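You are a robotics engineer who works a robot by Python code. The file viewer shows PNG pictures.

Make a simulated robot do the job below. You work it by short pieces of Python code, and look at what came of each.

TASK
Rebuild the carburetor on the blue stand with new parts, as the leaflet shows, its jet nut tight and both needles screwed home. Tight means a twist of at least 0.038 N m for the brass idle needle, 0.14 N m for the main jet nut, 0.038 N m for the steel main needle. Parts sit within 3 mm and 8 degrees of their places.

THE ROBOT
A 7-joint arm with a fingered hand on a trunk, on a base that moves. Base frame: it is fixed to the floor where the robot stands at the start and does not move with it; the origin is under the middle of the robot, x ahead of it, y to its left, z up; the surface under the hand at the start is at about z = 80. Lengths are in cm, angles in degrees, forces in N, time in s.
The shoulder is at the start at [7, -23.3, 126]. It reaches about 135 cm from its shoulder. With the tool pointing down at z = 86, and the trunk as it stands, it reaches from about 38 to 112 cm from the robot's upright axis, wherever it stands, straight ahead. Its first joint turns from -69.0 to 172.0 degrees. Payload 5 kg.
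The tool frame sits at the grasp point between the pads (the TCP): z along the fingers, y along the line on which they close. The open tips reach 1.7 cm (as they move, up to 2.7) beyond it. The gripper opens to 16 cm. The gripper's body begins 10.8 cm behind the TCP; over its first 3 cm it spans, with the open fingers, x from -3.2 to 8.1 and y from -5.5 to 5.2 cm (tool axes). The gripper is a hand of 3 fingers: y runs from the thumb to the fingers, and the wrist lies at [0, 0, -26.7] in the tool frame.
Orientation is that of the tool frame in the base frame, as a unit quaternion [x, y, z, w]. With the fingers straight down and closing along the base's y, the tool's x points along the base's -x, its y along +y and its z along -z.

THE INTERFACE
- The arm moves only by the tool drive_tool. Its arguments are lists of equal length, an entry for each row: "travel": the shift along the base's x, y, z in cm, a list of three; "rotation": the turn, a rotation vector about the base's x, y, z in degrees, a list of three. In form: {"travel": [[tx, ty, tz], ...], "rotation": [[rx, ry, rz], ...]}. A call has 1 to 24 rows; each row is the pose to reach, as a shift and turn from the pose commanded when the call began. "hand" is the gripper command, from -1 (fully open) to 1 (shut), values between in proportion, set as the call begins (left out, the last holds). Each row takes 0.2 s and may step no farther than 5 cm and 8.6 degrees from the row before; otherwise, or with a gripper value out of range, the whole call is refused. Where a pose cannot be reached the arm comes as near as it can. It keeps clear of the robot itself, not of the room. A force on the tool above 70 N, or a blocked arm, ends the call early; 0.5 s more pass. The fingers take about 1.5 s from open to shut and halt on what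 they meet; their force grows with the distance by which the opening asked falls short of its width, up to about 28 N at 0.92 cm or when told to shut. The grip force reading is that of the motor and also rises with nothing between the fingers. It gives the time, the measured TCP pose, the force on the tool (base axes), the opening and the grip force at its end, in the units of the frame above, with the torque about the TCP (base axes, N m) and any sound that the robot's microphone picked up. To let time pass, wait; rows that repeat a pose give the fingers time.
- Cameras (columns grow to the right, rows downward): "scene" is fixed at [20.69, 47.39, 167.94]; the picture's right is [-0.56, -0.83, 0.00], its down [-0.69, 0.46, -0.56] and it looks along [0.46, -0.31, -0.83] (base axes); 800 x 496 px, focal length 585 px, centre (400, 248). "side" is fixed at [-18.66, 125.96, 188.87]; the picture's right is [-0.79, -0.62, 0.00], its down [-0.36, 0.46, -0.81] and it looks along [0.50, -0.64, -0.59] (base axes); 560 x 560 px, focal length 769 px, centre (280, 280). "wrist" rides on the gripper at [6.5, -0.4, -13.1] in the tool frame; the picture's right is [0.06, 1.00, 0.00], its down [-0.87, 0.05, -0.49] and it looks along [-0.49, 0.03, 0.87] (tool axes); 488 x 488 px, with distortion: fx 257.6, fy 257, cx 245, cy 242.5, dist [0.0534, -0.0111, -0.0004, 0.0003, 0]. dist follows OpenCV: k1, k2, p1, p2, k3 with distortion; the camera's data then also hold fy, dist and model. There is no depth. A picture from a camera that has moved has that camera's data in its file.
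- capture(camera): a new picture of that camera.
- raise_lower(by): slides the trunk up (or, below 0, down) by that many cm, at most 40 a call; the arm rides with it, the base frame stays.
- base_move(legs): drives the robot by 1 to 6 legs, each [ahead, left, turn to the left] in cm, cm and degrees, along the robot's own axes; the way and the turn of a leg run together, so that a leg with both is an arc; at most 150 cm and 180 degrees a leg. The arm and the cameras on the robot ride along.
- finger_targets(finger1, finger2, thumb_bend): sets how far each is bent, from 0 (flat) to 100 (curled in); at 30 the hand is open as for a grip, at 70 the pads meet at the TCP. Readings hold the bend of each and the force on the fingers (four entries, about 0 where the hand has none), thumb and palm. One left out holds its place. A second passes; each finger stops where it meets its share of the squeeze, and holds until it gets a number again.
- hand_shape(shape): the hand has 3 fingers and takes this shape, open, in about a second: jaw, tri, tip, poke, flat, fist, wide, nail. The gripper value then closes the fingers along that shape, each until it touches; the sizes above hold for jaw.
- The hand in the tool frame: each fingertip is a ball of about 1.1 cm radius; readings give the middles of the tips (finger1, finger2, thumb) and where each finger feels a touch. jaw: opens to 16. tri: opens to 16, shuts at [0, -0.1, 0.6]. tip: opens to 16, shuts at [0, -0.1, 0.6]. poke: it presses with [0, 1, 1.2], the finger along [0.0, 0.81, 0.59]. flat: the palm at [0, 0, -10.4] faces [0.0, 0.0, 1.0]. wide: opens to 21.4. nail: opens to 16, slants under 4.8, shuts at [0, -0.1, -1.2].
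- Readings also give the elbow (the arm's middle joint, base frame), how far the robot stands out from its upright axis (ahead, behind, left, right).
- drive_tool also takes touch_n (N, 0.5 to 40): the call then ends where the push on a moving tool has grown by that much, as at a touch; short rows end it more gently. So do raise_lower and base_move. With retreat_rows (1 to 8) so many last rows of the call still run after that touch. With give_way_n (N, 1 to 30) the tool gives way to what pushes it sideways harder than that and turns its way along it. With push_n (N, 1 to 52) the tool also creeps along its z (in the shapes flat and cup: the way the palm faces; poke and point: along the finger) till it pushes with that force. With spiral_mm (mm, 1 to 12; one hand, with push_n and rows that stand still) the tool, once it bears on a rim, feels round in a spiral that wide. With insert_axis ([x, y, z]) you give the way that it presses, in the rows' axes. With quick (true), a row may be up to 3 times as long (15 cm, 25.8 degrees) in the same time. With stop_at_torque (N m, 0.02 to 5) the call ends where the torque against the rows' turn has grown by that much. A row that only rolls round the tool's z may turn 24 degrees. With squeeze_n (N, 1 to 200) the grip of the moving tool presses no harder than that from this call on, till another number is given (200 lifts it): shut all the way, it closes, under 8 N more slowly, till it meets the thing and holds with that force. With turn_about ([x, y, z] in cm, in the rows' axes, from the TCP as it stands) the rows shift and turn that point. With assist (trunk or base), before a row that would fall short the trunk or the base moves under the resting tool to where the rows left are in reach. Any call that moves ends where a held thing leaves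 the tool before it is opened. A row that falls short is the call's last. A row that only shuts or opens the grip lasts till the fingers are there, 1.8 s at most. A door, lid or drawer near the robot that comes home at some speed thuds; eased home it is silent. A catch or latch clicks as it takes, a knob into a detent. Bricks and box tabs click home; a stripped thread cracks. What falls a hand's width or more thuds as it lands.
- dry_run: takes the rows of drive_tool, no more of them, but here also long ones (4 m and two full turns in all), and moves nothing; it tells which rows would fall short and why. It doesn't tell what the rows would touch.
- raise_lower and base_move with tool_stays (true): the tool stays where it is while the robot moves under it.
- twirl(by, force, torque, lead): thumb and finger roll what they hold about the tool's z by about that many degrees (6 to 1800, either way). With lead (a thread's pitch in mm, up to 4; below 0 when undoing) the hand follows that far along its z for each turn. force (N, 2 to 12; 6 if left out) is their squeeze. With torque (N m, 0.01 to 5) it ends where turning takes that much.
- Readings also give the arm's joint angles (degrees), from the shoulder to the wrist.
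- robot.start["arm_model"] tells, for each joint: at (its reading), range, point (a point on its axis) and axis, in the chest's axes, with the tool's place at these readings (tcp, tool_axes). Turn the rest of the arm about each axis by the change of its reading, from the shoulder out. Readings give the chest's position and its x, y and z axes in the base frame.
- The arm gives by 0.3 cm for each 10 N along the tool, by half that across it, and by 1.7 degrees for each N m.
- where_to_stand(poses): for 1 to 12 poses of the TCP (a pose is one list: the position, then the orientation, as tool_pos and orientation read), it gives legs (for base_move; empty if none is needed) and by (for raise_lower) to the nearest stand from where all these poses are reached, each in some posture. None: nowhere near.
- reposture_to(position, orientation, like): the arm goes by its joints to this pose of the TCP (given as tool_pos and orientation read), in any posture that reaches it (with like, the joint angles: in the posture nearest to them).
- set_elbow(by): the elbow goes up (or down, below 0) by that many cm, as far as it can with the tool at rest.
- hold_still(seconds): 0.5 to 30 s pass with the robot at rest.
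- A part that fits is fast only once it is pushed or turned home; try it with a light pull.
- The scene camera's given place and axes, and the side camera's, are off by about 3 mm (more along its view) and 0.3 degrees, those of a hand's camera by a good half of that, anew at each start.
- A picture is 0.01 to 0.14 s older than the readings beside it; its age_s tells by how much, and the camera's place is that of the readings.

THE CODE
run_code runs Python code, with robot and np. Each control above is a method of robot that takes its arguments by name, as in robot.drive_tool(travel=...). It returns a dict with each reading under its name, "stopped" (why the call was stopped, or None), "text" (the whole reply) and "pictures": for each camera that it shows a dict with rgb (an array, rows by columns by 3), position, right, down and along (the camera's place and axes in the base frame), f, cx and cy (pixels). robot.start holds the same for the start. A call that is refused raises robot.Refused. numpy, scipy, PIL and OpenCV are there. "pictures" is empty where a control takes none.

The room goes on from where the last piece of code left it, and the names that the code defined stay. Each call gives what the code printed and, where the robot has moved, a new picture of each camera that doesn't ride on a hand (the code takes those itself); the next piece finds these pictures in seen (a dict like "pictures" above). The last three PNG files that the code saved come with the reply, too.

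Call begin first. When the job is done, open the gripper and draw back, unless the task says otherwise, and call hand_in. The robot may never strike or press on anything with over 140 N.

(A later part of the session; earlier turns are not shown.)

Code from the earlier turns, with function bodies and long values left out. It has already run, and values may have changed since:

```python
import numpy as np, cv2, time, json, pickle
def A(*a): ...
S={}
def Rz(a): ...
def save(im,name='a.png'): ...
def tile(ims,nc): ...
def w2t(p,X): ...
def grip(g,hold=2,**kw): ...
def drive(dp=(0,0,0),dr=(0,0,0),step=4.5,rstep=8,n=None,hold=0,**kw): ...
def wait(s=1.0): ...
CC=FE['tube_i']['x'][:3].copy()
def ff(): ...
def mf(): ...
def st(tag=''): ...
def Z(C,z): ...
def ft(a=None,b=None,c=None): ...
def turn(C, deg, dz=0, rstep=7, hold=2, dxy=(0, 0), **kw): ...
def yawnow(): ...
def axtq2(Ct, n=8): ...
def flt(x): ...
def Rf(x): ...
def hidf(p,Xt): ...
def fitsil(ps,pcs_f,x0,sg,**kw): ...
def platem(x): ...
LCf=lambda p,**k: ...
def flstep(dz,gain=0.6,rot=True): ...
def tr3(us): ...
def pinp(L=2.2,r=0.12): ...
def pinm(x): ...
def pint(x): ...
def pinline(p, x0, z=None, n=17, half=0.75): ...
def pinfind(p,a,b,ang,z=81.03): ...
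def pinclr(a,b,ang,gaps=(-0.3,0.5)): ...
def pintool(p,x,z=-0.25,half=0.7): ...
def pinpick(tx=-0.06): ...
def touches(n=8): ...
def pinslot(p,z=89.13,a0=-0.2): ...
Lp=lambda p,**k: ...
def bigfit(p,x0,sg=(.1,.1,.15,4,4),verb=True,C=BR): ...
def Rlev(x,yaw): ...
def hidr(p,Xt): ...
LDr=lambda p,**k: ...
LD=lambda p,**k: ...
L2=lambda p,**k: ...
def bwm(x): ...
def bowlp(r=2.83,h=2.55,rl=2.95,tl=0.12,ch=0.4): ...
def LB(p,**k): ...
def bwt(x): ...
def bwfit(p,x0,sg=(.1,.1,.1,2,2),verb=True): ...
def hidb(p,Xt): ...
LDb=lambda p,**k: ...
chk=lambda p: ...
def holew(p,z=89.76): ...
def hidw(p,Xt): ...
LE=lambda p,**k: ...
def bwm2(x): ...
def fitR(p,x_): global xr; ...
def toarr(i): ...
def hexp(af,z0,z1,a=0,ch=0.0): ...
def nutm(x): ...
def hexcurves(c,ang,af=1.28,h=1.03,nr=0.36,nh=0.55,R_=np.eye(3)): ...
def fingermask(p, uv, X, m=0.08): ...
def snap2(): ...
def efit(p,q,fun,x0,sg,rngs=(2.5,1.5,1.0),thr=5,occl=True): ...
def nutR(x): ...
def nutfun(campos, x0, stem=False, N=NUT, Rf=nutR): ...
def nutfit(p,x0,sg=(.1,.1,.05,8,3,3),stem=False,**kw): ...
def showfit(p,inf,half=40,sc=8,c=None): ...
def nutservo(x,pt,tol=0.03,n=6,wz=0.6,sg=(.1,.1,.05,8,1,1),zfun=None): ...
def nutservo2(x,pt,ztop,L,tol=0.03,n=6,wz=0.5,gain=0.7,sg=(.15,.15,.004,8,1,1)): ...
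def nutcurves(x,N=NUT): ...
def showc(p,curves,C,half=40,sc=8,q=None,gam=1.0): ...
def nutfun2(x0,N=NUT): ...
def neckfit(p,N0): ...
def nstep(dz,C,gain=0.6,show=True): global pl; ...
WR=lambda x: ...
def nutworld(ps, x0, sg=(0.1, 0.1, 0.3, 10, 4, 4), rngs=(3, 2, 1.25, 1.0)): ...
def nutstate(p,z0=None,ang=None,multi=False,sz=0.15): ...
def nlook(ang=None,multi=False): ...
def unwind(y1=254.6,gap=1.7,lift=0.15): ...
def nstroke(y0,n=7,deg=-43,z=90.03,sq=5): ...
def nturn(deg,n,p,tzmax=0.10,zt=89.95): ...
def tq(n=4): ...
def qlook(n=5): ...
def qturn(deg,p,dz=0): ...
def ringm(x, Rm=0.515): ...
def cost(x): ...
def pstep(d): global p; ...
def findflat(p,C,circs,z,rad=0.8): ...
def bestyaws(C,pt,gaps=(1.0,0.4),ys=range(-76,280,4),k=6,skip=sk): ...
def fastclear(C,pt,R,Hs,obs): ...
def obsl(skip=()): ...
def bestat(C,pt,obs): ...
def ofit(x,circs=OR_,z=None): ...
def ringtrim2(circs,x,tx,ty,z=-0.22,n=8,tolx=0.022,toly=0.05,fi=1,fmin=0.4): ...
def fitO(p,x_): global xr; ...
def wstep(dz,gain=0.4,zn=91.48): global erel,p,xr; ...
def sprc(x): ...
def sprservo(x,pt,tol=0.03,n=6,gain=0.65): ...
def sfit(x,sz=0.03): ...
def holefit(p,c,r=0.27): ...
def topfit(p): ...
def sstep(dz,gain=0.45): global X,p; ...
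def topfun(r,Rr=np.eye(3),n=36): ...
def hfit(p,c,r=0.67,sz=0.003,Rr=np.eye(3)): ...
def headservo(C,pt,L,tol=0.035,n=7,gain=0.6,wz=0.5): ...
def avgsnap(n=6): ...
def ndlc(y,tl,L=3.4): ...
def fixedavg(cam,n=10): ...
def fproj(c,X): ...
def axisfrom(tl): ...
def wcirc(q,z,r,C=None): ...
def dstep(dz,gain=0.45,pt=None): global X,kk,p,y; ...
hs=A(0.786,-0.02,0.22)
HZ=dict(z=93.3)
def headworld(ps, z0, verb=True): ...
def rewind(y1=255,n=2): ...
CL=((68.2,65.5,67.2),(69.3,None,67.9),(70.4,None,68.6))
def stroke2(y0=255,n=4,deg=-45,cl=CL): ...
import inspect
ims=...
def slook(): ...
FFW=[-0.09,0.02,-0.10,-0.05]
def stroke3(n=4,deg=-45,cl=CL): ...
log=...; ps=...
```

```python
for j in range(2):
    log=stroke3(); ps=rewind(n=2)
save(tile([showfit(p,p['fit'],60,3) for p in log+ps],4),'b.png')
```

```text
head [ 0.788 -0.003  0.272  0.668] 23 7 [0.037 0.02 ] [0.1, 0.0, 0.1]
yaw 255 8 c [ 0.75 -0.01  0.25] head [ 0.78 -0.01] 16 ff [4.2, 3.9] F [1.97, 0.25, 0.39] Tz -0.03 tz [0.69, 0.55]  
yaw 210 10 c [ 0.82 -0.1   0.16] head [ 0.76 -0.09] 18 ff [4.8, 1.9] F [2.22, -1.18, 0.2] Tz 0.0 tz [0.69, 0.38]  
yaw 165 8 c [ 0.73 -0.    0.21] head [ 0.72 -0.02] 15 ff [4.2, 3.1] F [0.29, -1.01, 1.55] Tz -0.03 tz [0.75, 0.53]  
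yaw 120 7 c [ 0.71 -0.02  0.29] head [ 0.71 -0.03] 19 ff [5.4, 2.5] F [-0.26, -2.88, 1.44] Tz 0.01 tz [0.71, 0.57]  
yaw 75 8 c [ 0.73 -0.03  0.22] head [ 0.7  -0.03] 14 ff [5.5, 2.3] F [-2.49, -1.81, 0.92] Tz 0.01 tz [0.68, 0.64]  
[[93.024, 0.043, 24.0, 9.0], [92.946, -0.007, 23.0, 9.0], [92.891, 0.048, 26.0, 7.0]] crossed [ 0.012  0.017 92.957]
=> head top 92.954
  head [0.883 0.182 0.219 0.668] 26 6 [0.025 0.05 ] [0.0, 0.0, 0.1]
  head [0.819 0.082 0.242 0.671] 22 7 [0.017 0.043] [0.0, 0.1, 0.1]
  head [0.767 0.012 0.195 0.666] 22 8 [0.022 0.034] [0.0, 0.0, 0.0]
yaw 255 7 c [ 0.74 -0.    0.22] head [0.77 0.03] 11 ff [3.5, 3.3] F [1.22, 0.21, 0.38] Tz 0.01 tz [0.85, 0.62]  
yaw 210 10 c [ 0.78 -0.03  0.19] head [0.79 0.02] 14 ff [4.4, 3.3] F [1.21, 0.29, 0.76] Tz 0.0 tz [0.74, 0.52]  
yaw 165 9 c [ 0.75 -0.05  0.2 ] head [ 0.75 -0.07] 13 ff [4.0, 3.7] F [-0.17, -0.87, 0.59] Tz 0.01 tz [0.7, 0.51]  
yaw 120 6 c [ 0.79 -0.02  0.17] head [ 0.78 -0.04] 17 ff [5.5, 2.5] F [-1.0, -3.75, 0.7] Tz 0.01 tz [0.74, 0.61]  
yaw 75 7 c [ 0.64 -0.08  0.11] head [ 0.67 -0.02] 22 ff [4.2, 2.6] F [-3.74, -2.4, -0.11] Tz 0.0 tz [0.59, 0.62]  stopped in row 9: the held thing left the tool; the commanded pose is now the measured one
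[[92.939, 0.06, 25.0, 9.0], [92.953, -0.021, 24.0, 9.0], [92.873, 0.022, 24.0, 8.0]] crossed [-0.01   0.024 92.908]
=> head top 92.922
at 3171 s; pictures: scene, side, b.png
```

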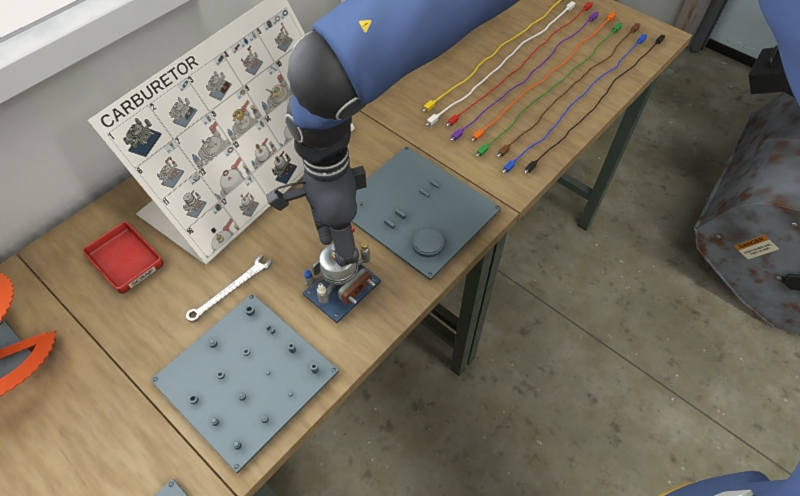

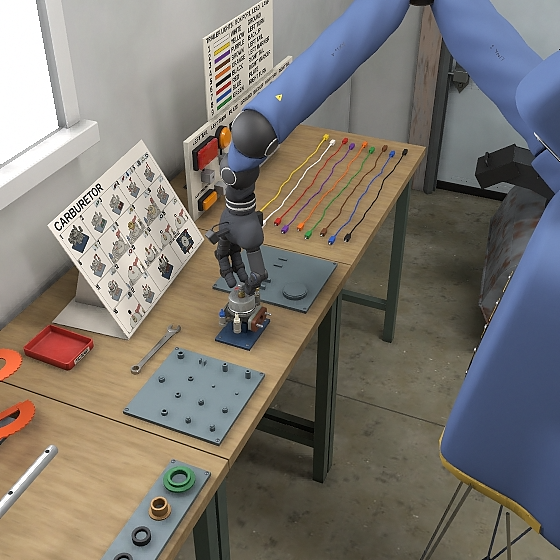

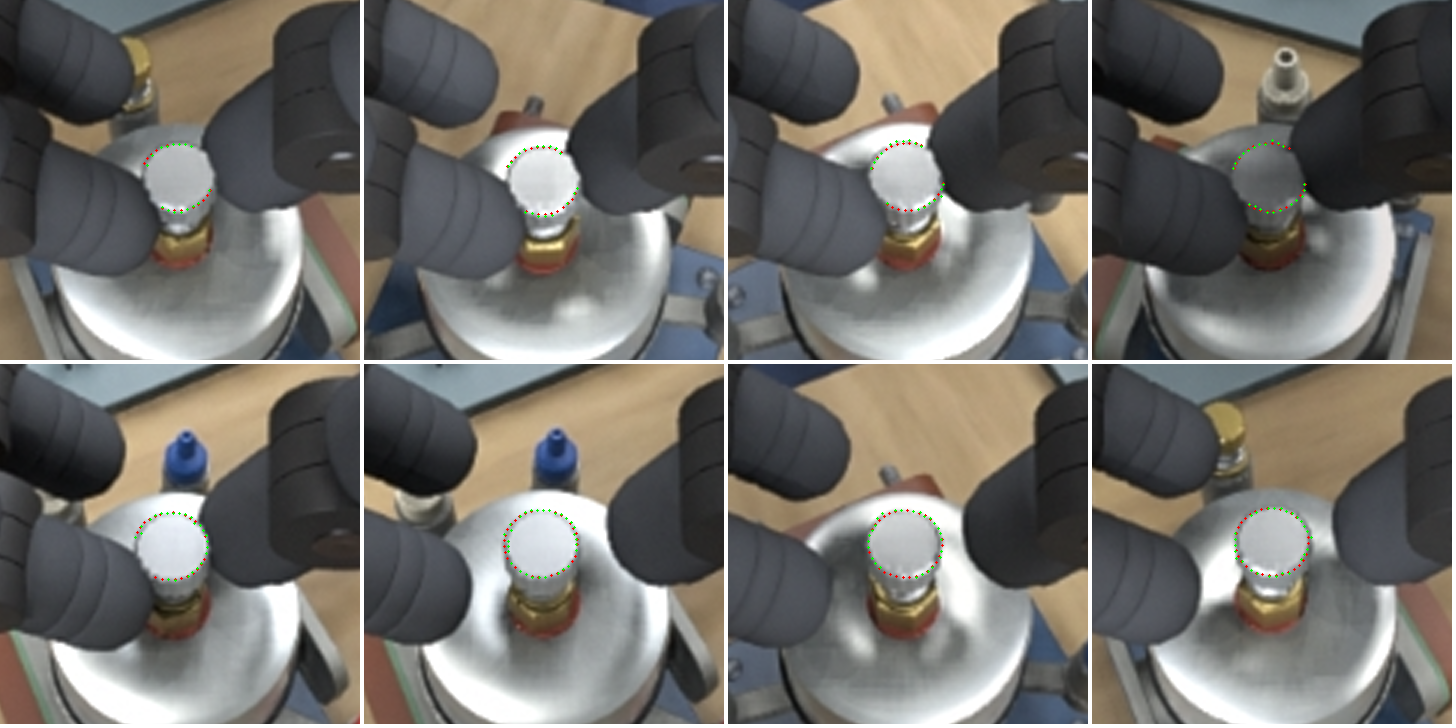

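```python
for j in range(2):
    log=stroke3(); ps=rewind(n=2)
save(tile([showfit(p,p['fit'],60,3) for p in log+ps],4),'b.png')
```

```text
head [ 0.657 -0.025  0.082  0.671] 24 7 [0.027 0.014] [0.0, 0.0, 0.1]
  head [ 0.688 -0.032  0.186  0.673] 24 8 [0.017 0.027] [0.0, 0.0, 0.0]
  head [ 0.687 -0.03   0.183  0.672] 21 8 [0.021 0.024] [0.1, 0.1, 0.0]
  head [ 0.786 -0.001  0.242  0.67 ] 28 7 [0.04  0.016] [0.0, 0.0, 0.0]
yaw 255 8 c [0.73 0.02 0.26] head [0.78 0.03] 11 ff [3.0, 4.2] F [0.59, 0.45, 0.34] Tz 0.0 tz [0.68, 0.49]  
yaw 210 11 c [ 0.75 -0.07  0.2 ] head [ 0.71 -0.04] 14 ff [4.9, 2.6] F [2.75, 0.03, 1.1] Tz -0.01 tz [0.77, 0.51]  
yaw 165 8 c [ 0.69 -0.07  0.18] head [ 0.67 -0.08] 11 ff [6.1, 4.5] F [2.17, -1.25, 0.57] Tz 0.02 tz [0.72, 0.5]  
yaw 120 7 c [ 0.72 -0.1   0.25] head [ 0.74 -0.09] 20 ff [5.2, 2.3] F [-0.48, -3.61, 0.24] Tz -0.02 tz [0.68, 0.56]  
yaw 75 9 c [ 0.74 -0.06  0.22] head [ 0.71 -0.01] 15 ff [5.9, 4.0] F [-1.67, -1.02, 0.41] Tz 0.05 tz [0.7, 0.55]  
[[92.987, 0.019, 26.0, 9.0], [92.946, -0.013, 25.0, 8.0], [92.87, 0.04, 24.0, 7.0]] crossed [ 0.015  0.015 92.939]
=> head top 92.934
  head [ 0.776 -0.037  0.17   0.668] 23 8 [0.026 0.04 ] [0.0, 0.0, 0.1]
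yaw 255 8 c [ 0.73 -0.01  0.19] head [0.77 0.02] 16 ff [4.2, 3.9] F [1.74, 0.44, 0.11] Tz -0.03 tz [0.73, 0.46]  
yaw 210 10 c [ 0.73 -0.04  0.16] head [ 0.72 -0.02] 11 ff [5.0, 4.0] F [2.81, 0.65, 0.22] Tz 0.05 tz [0.75, 0.56]  
yaw 165 9 c [ 0.69 -0.04  0.12] head [ 0.68 -0.05] 15 ff [4.8, 4.1] F [2.03, -0.93, 1.31] Tz 0.02 tz [0.7, 0.53]  
yaw 120 8 c [ 0.69 -0.04  0.18] head [ 0.69 -0.06] 18 ff [6.8, 2.7] F [0.74, -4.79, 0.98] Tz 0.02 tz [0.65, 0.52]  
yaw 75 8 c [ 0.72 -0.1   0.1 ] head [ 0.69 -0.03] 16 ff [5.7, 3.1] F [-2.11, -1.43, 0.04] Tz 0.01 tz [0.66, 0.36]  
[[92.985, 0.039, 24.0, 8.0], [92.949, -0.006, 25.0, 8.0], [92.86, 0.039, 25.0, 8.0]] crossed [ 0.006  0.019 92.93 ]
=> head top 92.931
at 3207 s; pictures: scene, side, b.png
```

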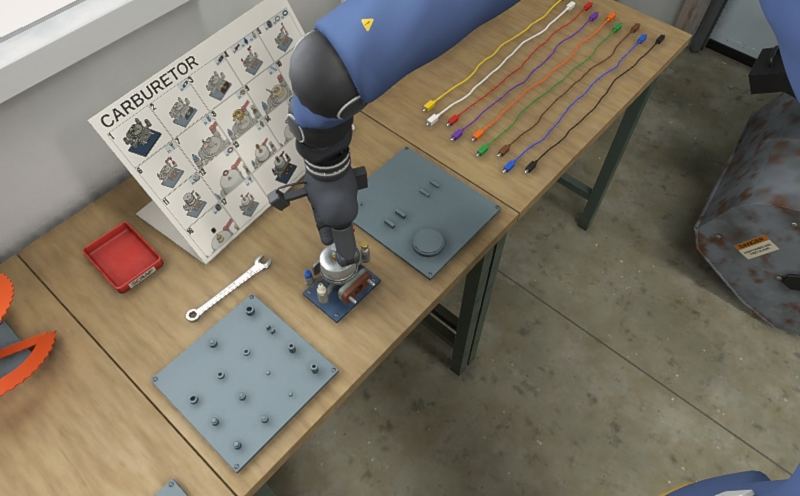

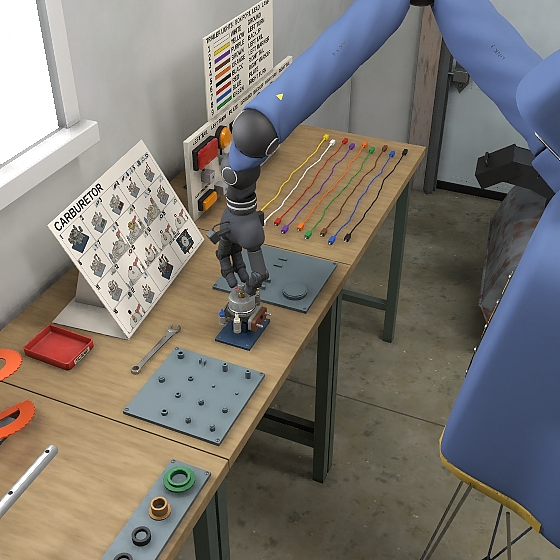

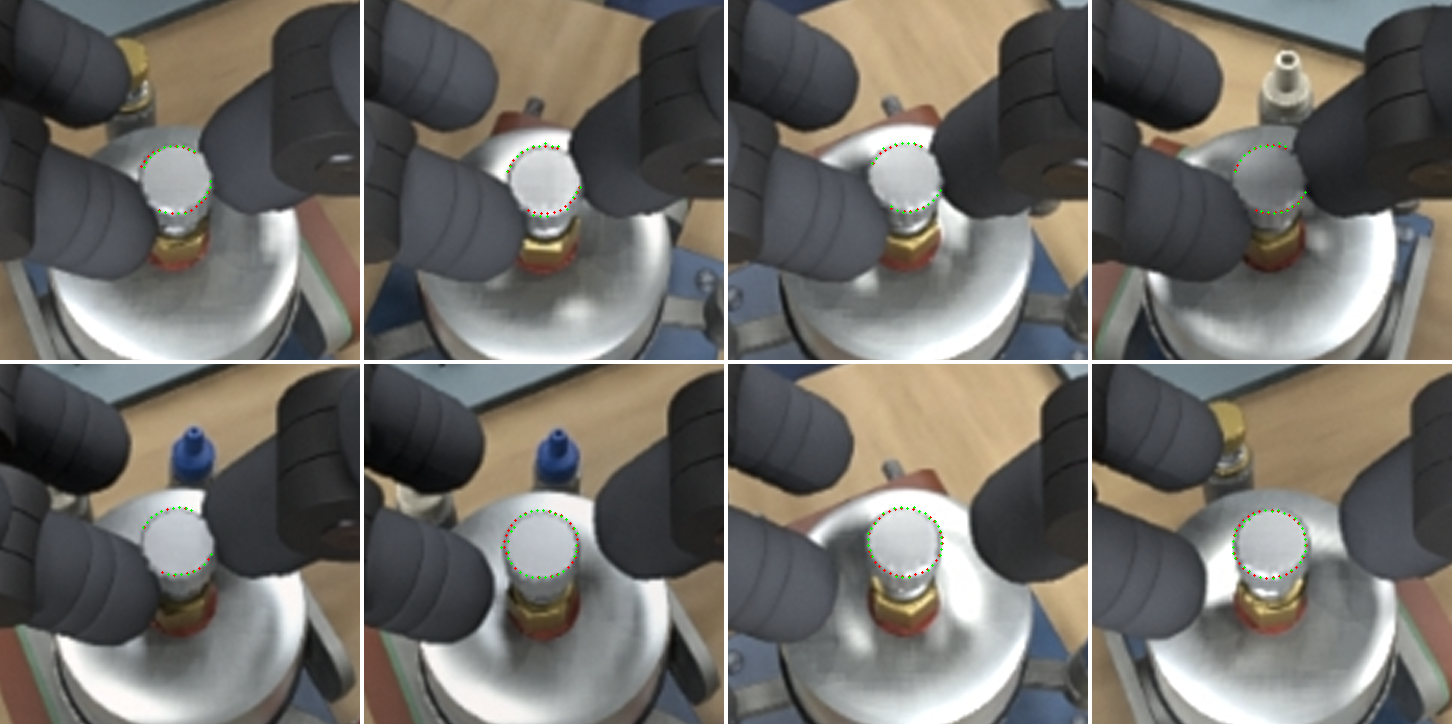

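```python
C0=S['cp']+S['cR']@hs
turn(C0,-35,rstep=8,hold=1)
p,yy=headservo(Z(CC,HZ['z']),hs,LE,tol=0.035,n=6,gain=0.6)
print('free',axtq2(hs,12))
grip(0.95,hold=3); st()
drive(hand=1,squeeze_n=22,hold=6); st()
q=slook()
print('gripped',axtq2(hs,12))
save(tile([showfit(p,p['fit'],60,5),showfit(q,q['fit'],60,5)],2),'b.png')
```

```text
head [0.866 0.079 0.13  0.668] 29 10 [0.013 0.053] [0.1, 0.0, 0.1]
  head [0.773 0.084 0.211 0.668] 24 10 [0.024 0.039] [0.1, 0.1, 0.1]
  head [0.782 0.046 0.196 0.669] 23 10 [0.022 0.033] [0.1, 0.0, 0.1]
  head [ 0.793 -0.094  0.155  0.674] 26 10 [ 0.028 -0.055] [0.1, 0.1, 0.0]
  head [0.859 0.039 0.242 0.668] 24 11 [0.058 0.025] [0.0, 0.1, 0.0]
  head [0.751 0.033 0.223 0.67 ] 29 10 [0.035 0.042] [0.1, 0.1, 0.0]
free (0.006, array([ 0.1, -0. ,  0.1]))
 z 93.23 gap 0.99 gf 1.5 ff [0.3, 0.0, 0.1, 0.0, 2.8, 0.0] F [-0.81, 0.48, 0.24] T [0.01, 0.0, 0.02] tips [[1.57, 1.41, 0.66], [-1.48, 1.33, 0.64], [0.01, -1.61, 0.58]]  {'touch': [[1.02, 0.49, 0.6], None, [0.44, -0.75, 0.46]]}
 z 93.23 gap 0.65 gf 22.1 ff [11.0, 0.1, 0.1, 0.0, 18.5, 0.0] F [-4.96, 3.84, -0.02] T [-0.01, 0.0, 0.07] tips [[1.47, 1.29, 0.62], [-1.51, 0.15, 0.03], [0.02, -1.35, 0.4]]  {'touch': [[1.03, 0.66, 0.63], None, [0.5, -0.59, 0.4]]}
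yaw 220 10 c [0.76 0.1  0.15] head [0.81 0.09] 12 ff [11.0, 18.5] F [-4.96, 3.84, -0.02] Tz 0.07 tz [0.63, 0.4]  
gripped (-0.01, array([-5.7,  4.2, -0. ]))
at 3227 s; pictures: scene, side, b.png
```

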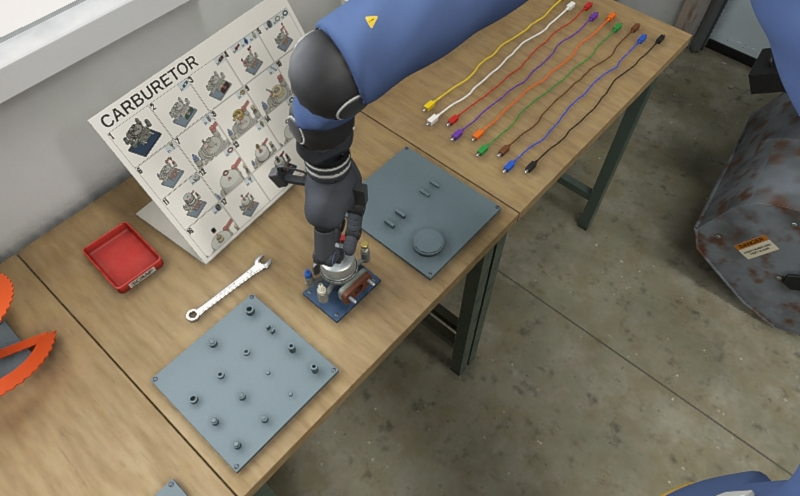

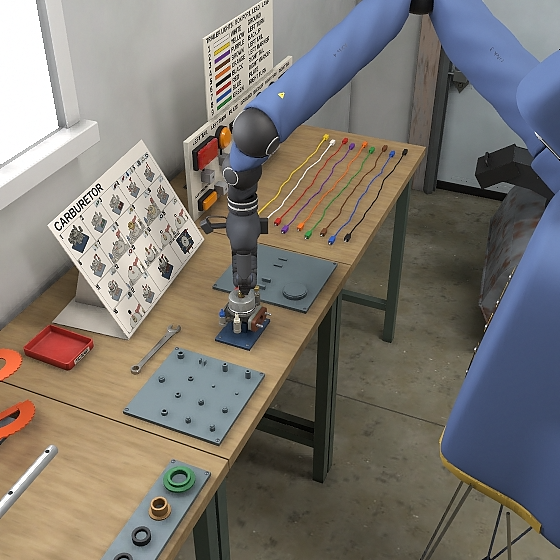

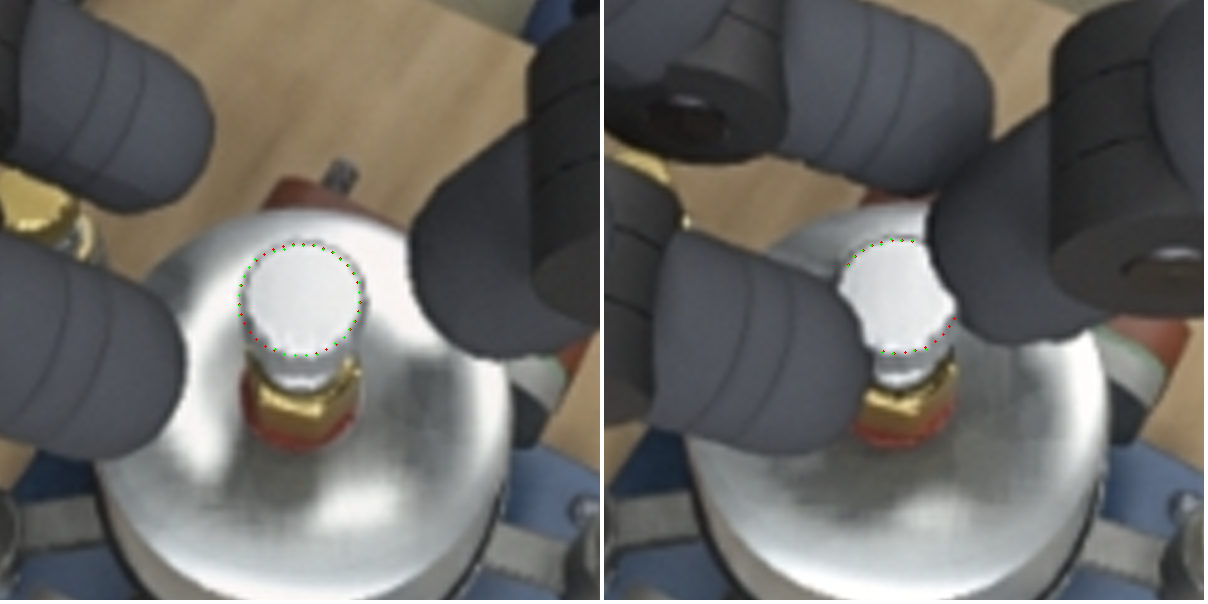

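```python
for i in range(4):
    F=A(wait(0.5)['mean force'])
    if np.linalg.norm(F[:2])<1.5: break
    drive(Z(np.clip(F[:2]*0.015,-0.12,0.12),0),step=0.5,hold=3)
    print(mf(),ff())
q=slook(); hc=A(q['c'][0]+0.02,q['c'][1],0.5)
print('rest',axtq2(hc,10))
tl=[]
for i in range(6):
    F=A(mf())
    turn(S['cp']+S['cR']@hc,-4,dxy=np.clip(F[:2]*0.01,-0.04,0.04),hold=2); snd=S['r'].get('sound')
    t=axtq2(hc,8); tl.append(t[0]); print(i,round(yawnow()%360,1),t,[ff()[k] for k in (0,4)],snd,S['r'].get('touch'))
    if t[0]>0.058: break
q=slook(); save(showfit(q,q['fit'],60,5),'b.png')
```

```text
[-2.77, 3.15, 0.89] [13.5, 0.1, 0.0, 0.0, 17.8, 0.0]
[-2.14, 2.91, 0.56] [13.7, 0.0, 0.1, 0.0, 17.6, 0.0]
[-1.47, 2.27, 0.68] [14.2, 0.0, 0.0, 0.0, 17.1, 0.1]
[-0.38, -0.26, 0.93] [6.9, 0.0, 0.1, 0.0, 6.5, 0.0]
yaw 220 10 c [0.74 0.12 0.14] head [0.79 0.14] 14 ff [6.9, 6.5] F [-0.38, -0.26, 0.93] Tz 0.02 tz [0.51, 0.4]  
rest (0.014, array([ 0.7, -0.4,  0.8]))
0 216.0 (0.032, array([1.6, 0.7, 0.7])) [13.0, 12.3] None [[1.01, 0.87, 0.61], None, [0.41, -0.49, 0.32]]
1 212.0 (0.023, array([-1. ,  1.7,  0.7])) [16.7, 19.5] None [[1.01, 0.8, 0.63], None, [0.37, -0.52, 0.38]]
2 208.0 (0.042, array([-0.4,  1.9,  1.2])) [17.7, 19.9] None [[0.96, 0.75, 0.62], None, [0.29, -0.39, 0.43]]
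3 204.0 (-0.001, array([2.6, 1. , 0.6])) [17.8, 17.1] None [[0.95, 0.85, 0.59], None, [0.23, -0.46, 0.39]]
4 200.0 (0.039, array([2.6, 1.1, 0.4])) [19.6, 18.5] None [[0.98, 0.79, 0.58], None, [0.33, -0.45, 0.45]]
5 196.0 (0.047, array([2.8, 0.5, 0.3])) [20.3, 19.2] None [[1.06, 0.75, 0.69], None, [0.25, -0.37, 0.49]]
yaw 196 11 c [0.65 0.24 0.18] head [0.72 0.32] 8 ff [20.3, 19.2] F [3.33, 0.84, 0.17] Tz 0.04 tz [0.69, 0.49]
at 3268 s; pictures: scene, side, b.png
```

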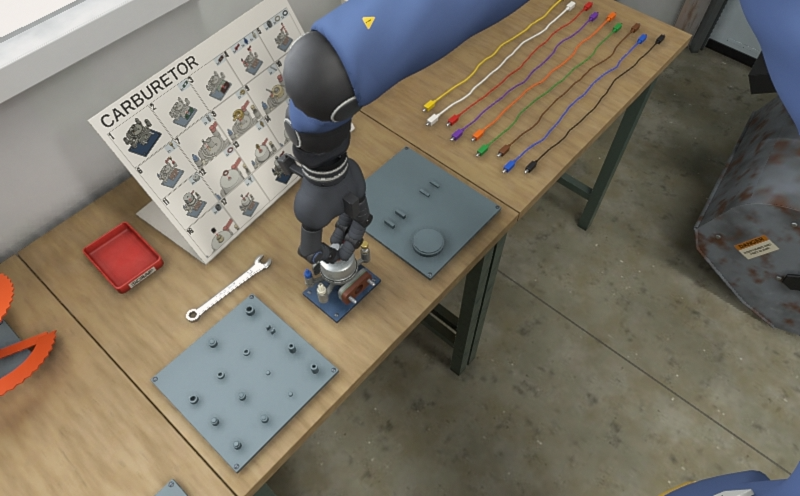

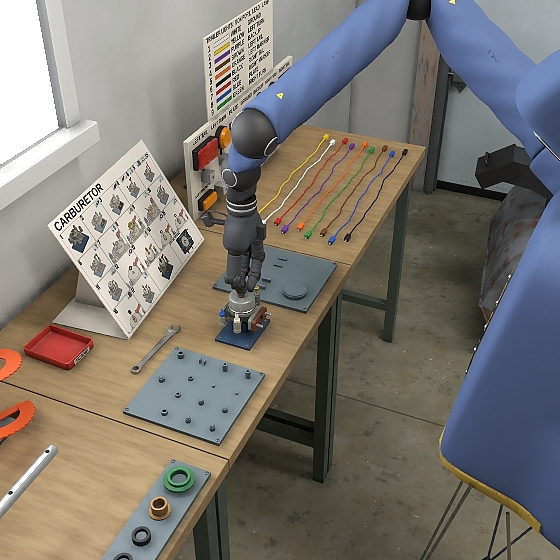

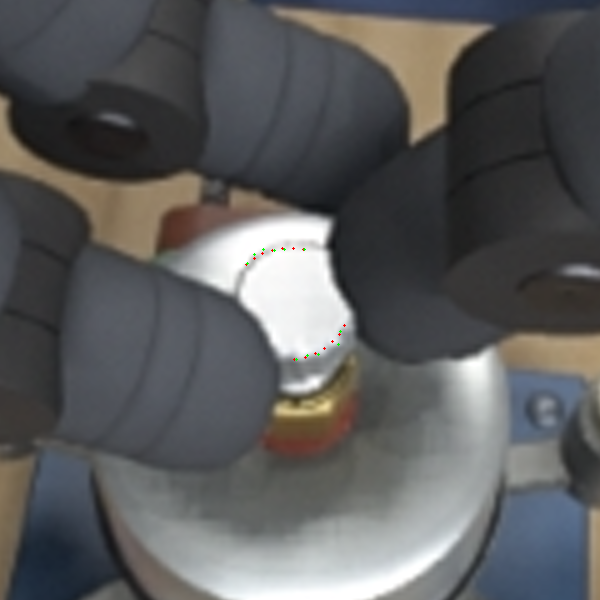

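```python
hc=A(0.67,0.22,0.5)
print('now',axtq2(hc,12))
for i in range(5):
    F=A(mf())
    turn(S['cp']+S['cR']@hc,-4,dxy=np.clip(F[:2]*0.01,-0.04,0.04),hold=2); snd=S['r'].get('sound')
    t=axtq2(hc,10); tl.append(t[0]); print(i,round(yawnow()%360,1),t,[ff()[k] for k in (0,4)],snd,S['r'].get('touch'))
    if t[0]>0.06: break
q=slook(); save(showfit(q,q['fit'],60,5),'b.png')
```

```text
now (0.048, array([2.8, 0.6, 0.3]))
0 192.0 (0.045, array([0.2, 1.8, 0.4])) [19.5, 20.9] None [[1.12, 0.73, 0.6], None, [0.38, -0.48, 0.42]]
1 188.0 (0.036, array([ 2.6, -0.1,  0.6])) [20.7, 19.4] None [[1.05, 0.83, 0.63], None, [0.35, -0.43, 0.36]]
2 184.0 (0.044, array([-1.6,  0.4,  0.7])) [17.8, 19.8] None [[0.95, 0.84, 0.61], None, [0.24, -0.51, 0.42]]
3 180.0 (0.029, array([2.2, 0. , 0.5])) [19.1, 19.3] None [[1.14, 0.77, 0.54], None, [0.28, -0.45, 0.41]]
4 176.0 (0.017, array([0.5, 1. , 0.9])) [10.7, 9.4] None [[1.1, 0.73, 0.64], None, [0.3, -0.58, 0.42]]
yaw 176 3 c [0.43 0.23 0.09] head [ 0.93 -0.  ] 6 ff [10.7, 9.4] F [1.25, 0.02, 1.67] Tz -0.02 tz [0.64, 0.42]
at 3304 s; pictures: scene, side, b.png
```

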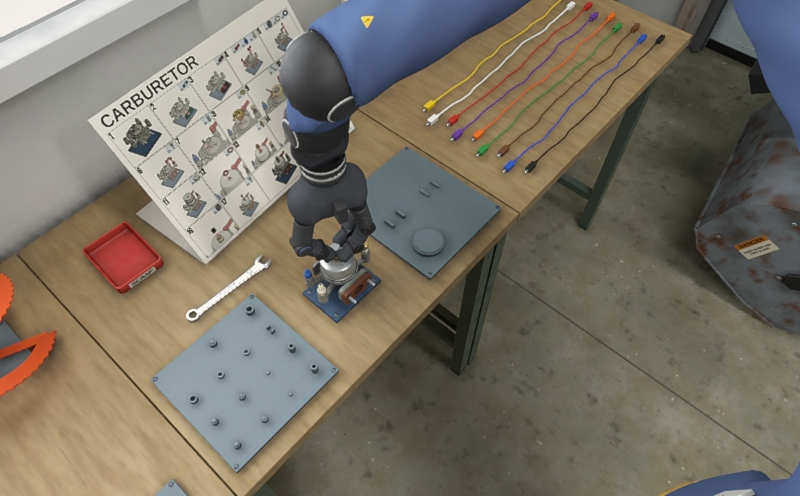

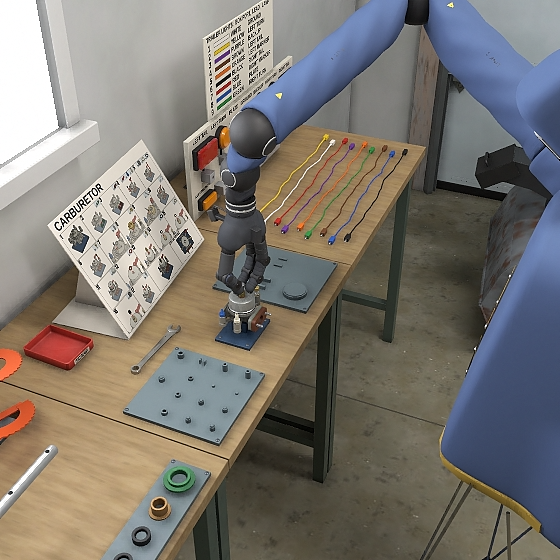

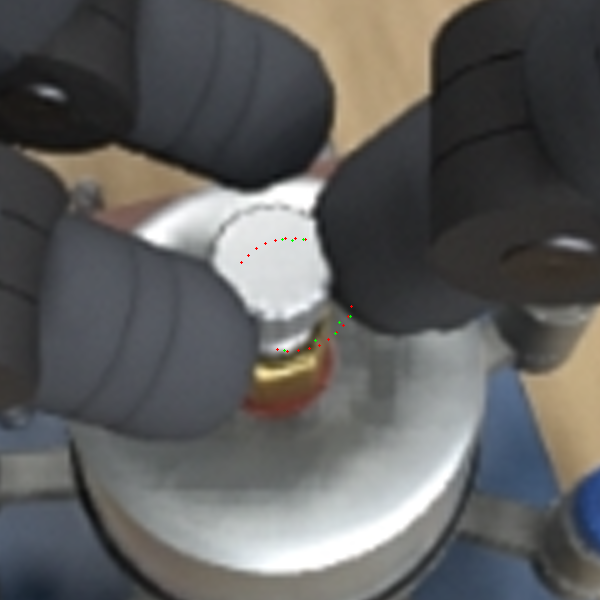

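```python
grip(2.3,hold=3)
HZ0=HZ['z']; ps=rewind(y1=235,n=2)
p,yy=headservo(Z(CC,HZ['z']),A(0.80,-0.0,0.10),LE,tol=0.035,n=6,gain=0.6)
save(tile([showfit(q,q['fit'],30,10) for q in ps+[p]],2),'b.png')
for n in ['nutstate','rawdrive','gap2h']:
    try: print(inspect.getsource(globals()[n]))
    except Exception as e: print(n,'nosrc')
```

```text
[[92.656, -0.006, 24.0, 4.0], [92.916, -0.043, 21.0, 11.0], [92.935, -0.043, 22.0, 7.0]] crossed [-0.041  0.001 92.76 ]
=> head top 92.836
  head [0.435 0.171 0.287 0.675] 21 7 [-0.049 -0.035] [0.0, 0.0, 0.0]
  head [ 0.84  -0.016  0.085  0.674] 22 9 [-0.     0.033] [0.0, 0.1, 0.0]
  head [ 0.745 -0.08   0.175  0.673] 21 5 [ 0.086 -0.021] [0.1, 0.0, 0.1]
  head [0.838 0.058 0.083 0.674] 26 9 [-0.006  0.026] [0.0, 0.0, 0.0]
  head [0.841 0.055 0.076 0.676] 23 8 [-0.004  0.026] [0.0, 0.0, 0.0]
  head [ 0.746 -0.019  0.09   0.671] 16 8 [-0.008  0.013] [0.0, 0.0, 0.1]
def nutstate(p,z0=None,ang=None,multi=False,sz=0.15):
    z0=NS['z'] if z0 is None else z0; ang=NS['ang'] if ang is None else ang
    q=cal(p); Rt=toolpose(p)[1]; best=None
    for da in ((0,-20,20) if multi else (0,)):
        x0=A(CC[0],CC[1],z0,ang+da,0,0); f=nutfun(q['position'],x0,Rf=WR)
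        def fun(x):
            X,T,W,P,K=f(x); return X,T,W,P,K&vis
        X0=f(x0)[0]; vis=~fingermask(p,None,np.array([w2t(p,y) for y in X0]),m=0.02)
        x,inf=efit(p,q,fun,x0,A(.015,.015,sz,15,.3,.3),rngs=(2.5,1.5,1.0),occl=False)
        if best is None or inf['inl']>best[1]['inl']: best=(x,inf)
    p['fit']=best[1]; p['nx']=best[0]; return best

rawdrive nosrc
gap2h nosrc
at 3311 s; pictures: scene, side, b.png
```

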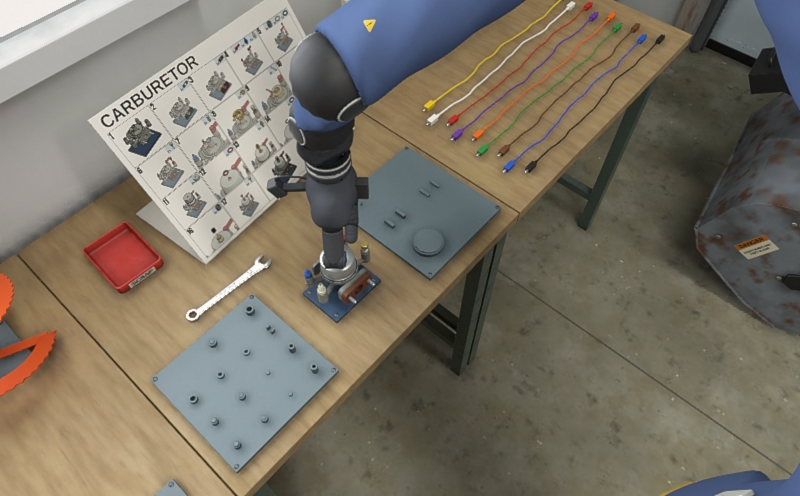

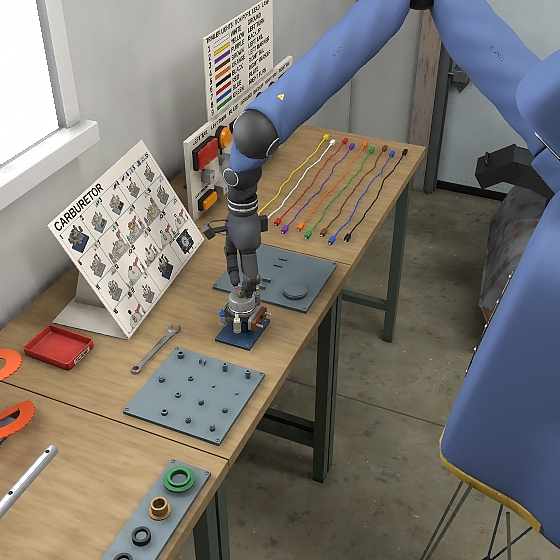

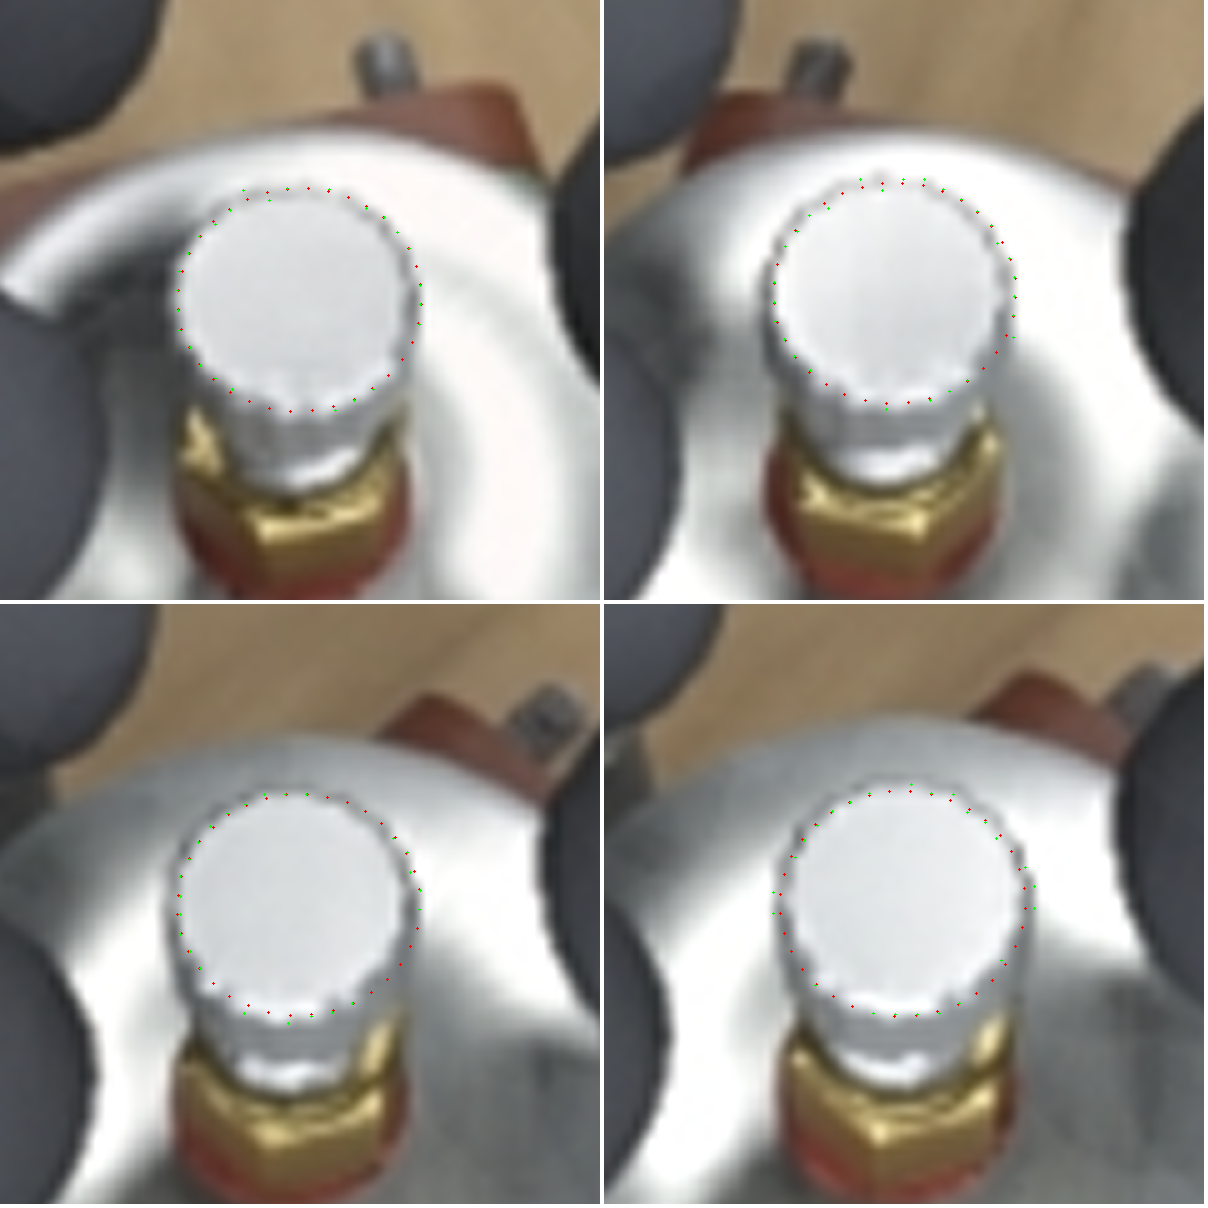

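```python
HZ['z']=92.93
p,yy=headservo(Z(CC,HZ['z']),A(0.80,-0.06,0.14),LE,tol=0.04,n=5,gain=0.6)
grip(0.95,hold=3); st()
drive(hand=1,squeeze_n=26,hold=6); st()
for i in range(3):
    F=A(wait(0.5)['mean force'])
    if np.linalg.norm(F[:2])<3: break
    drive(Z(np.clip(F[:2]*0.015,-0.12,0.12),0),step=0.5,hold=3)
    print(mf(),ff())
q=slook(); st()
print('rest',axtq2(A(q['c'][0]+0.02,q['c'][1],0.5),10)); st()
save(showfit(q,q['fit'],60,5),'b.png')
print({k:v for k,v in S['r'].items() if k not in('pictures','text')})
```

```text
head [ 0.754 -0.074  0.004  0.674] 23 7 [ 0.   -0.04] [0.0, 0.0, 0.1]
  head [ 0.794 -0.028  0.102  0.669] 22 5 [ 0.135 -0.066] [0.0, 0.1, 0.0]
 z 93.04 gap 1.09 gf 3.2 ff [0.8, 0.1, 0.0, 0.0, 2.3, 0.0] F [-0.76, 0.17, 0.25] T [-0.01, 0.04, -0.03] tips [[1.42, 1.43, 0.6], [-1.53, 1.44, 0.46], [-0.01, -1.62, 0.4]]  {'touch': [[1.01, 0.68, 0.57], None, [0.66, -0.73, 0.44]]}
 z 92.93 gap 0.63 gf 25.9 ff [14.2, 0.0, 0.0, 0.0, 21.1, 0.0] F [-3.93, 1.68, 0.18] T [0.04, 0.0, 0.02] tips [[1.51, 1.39, 0.65], [-1.48, -0.01, -0.01], [-0.04, -1.19, 0.42]]  {'touch': [[1.15, 0.74, 0.61], None, [0.42, -0.44, 0.26]]}
[-5.43, 2.15, -0.22] [14.1, 0.0, 0.0, 0.0, 21.2, 0.0]
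[-1.89, 1.88, 0.35] [16.8, 0.0, 0.0, 0.0, 20.0, 0.0]
yaw 235 7 c [0.85 0.21 0.1 ] head [0.89 0.26] 12 ff [16.9, 20.0] F [-1.23, 2.13, -0.14] Tz -0.01 tz [0.58, 0.28]  
 z 92.95 gap 0.63 gf 25.7 ff [16.9, 0.0, 0.0, 0.1, 20.0, 0.0] F [-1.23, 2.13, -0.14] T [-0.02, -0.06, -0.01] tips [[1.43, 1.48, 0.63], [-1.5, 0.09, -0.03], [0.02, -1.09, 0.29]]  {'touch': [[1.06, 0.81, 0.58], None, [0.44, -0.44, 0.28]]}
rest (0.01, array([-0.9,  1.7,  0.1]))
 z 93.05 gap 0.35 gf 11.7 ff [10.4, 0.1, 0.0, 0.1, 9.4, 0.0] F [0.61, 0.91, 0.5] T [-0.01, -0.03, 0.02] tips [[1.49, 1.38, 0.56], [-1.51, 0.45, 0.28], [0.06, -1.27, 0.51]]  {'touch': [[1.07, 0.82, 0.61], None, [0.49, -0.39, 0.46]]}
{'stopped': None, 'time': 3323.0, 'tool_pos': [68.15, 26.84, 93.05], 'orientation': [0.886, 0.463, 0.002, -0.003], 'wrist_force': [0.6, 1.2, 0.1], 'mean force': [0.61, 0.91, 0.5], 'torque': [-0.01, -0.03, 0.02], 'finger_gap': 0.35, 'gripper_force': 11.7, 'shape': 'tip', 'bend': [68.0, 72.0, 70.0], 'finger forces': [10.4, 0.1, 0.0, 0.1, 9.4, 0.0], 'fingertips': [[1.49, 1.38, 0.56], [-1.51, 0.45, 0.28], [0.06, -1.27, 0.51]], 'touch': [[1.07, 0.82, 0.61], None, [0.49, -0.39, 0.46]], 'joint angles': [125.7, 11.6, -128.1, 109.0, -50.8, 23.7, -141.7], 'elbow': [51.47, -7.02, 151.47], 'trunk travel left (down, up)': [-59.9, 34.1], 'robot x, y, heading': [-1.97, 24.87, -0.3], 'stands out': [77.0, 28.0, 28.0, 40.6], 'chest position': [-1.3, 24.66, 120.85], 'chest axes': [[1.0, -0.0076, -0.0047], [0.0076, 1.0, 0.002], [0.0046, -0.0021, 1.0]]}
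at 3323 s; pictures: scene, side, b.png
```

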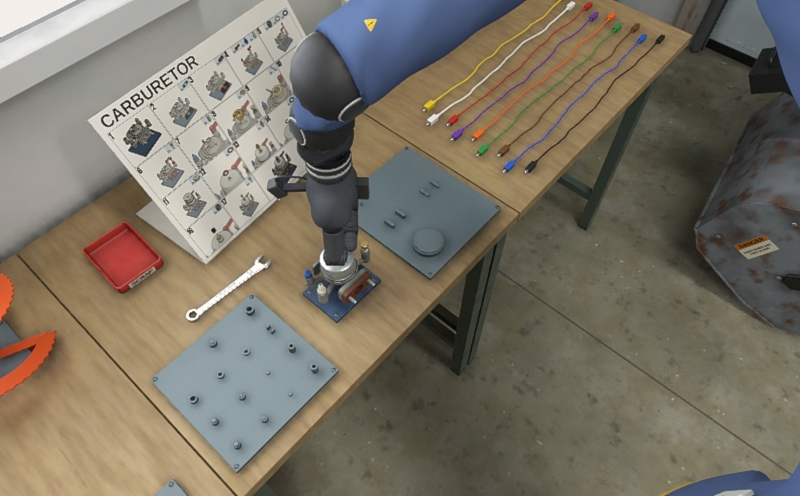

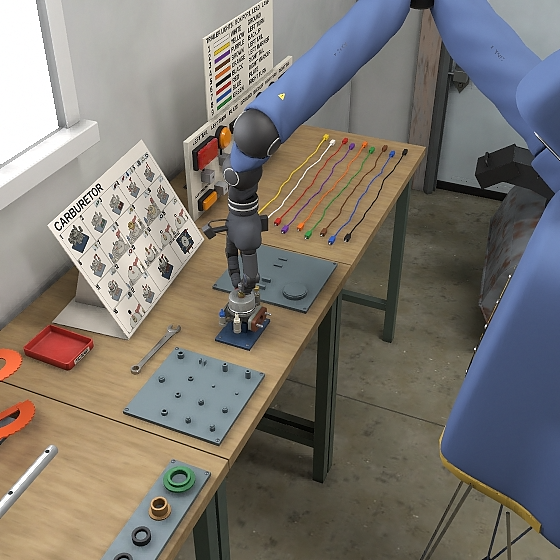

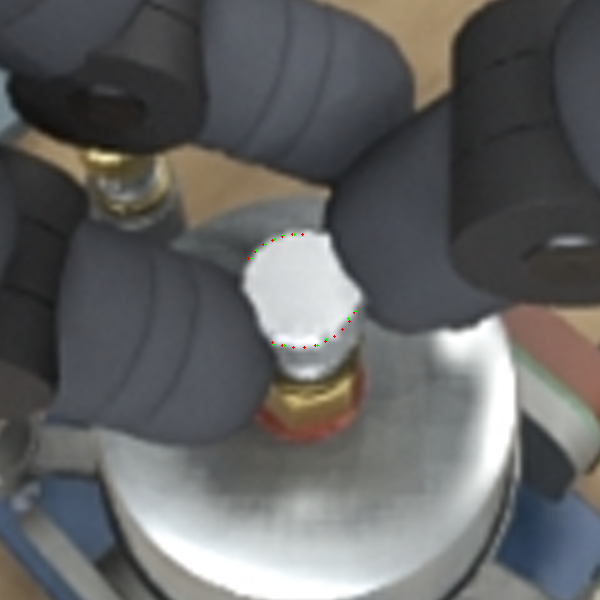

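```python
def axnow(Ct):
    r=S['r']; return r['torque'][2]+np.cross(-(S['cR']@Ct)/100,A(r['wrist_force']))[2]
def firm(th=17,n=12):
    for i in range(n):
        if min(ff()[0],ff()[4])>=th: return True
        drive(hand=1,hold=3)
    return False
hc=A(0.82,0.17,0.5)
print(firm(15),ff())
im_=[]
for i in range(6):
    F=A(mf())
    turn(S['cp']+S['cR']@hc,-6,dxy=np.clip(F[:2]*0.01,-0.04,0.04),hold=0); snd=S['r'].get('sound'); t0=axnow(hc); f0=[ff()[k] for k in (0,4)]
    o=[]
    for j in range(6):
        wait(0.5); o.append(axnow(hc))
    p=snap2(); k=LE(p); c=w2t(p,Z(CC,HZ['z']))
    print(i,round(yawnow()%360,1),'t0 %.3f'%t0,f0,np.round(o,2),'mean %.3f'%np.mean([t0]+o),[ff()[k] for k in (0,4)],mf(),snd,k,c.round(2))
    im_.append(p)
    if k>=7: hc=A(c[0]+0.02,c[1],0.5)
    if np.mean([t0]+o)>0.065: break
    firm(15)
q=slook(); save(showfit(q,q['fit'],60,5),'b.png')
```

```text
False [10.3, 0.0, 0.0, 0.1, 9.9, 0.0]
0 229.0 t0 0.066 [12.3, 12.1] [0.06 0.06 0.06 0.02 0.05 0.05] mean 0.052 [20.0, 24.9] [-2.77, -0.5, 0.18] None 8 [0.86 0.21 0.09]
1 223.0 t0 0.076 [18.3, 20.7] [0.04 0.06 0.05 0.01 0.03 0.04] mean 0.043 [19.9, 23.1] [-1.06, 1.05, 0.47] None 10 [0.89 0.19 0.07]
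2 217.0 t0 0.050 [21.0, 23.8] [0.09 0.1  0.05 0.01 0.04 0.1 ] mean 0.063 [21.1, 24.0] [-0.99, -1.84, 0.23] None 11 [0.87 0.21 0.05]
3 211.0 t0 0.056 [19.6, 20.9] [0.06 0.06 0.08 0.04 0.04 0.03] mean 0.053 [21.5, 24.1] [-1.2, -2.63, 1.07] None 10 [0.9  0.19 0.09]
4 205.0 t0 0.096 [20.0, 22.7] [0.03 0.01 0.06 0.01 0.05 0.05] mean 0.044 [19.9, 22.6] [-0.07, -1.26, 0.0] None 11 [0.99 0.15 0.08]
5 199.0 t0 0.089 [21.3, 24.1] [0.04 0.05 0.03 0.03 0.09 0.06] mean 0.055 [21.4, 23.7] [-0.59, -2.35, 0.79] None 12 [1.   0.14 0.08]
yaw 199 12 c [1.   0.14 0.08] head [1.04 0.13] 15 ff [21.4, 23.7] F [-0.59, -2.35, 0.79] Tz 0.04 tz [0.61, 0.37]
at 3356 s; pictures: scene, side, b.png
```

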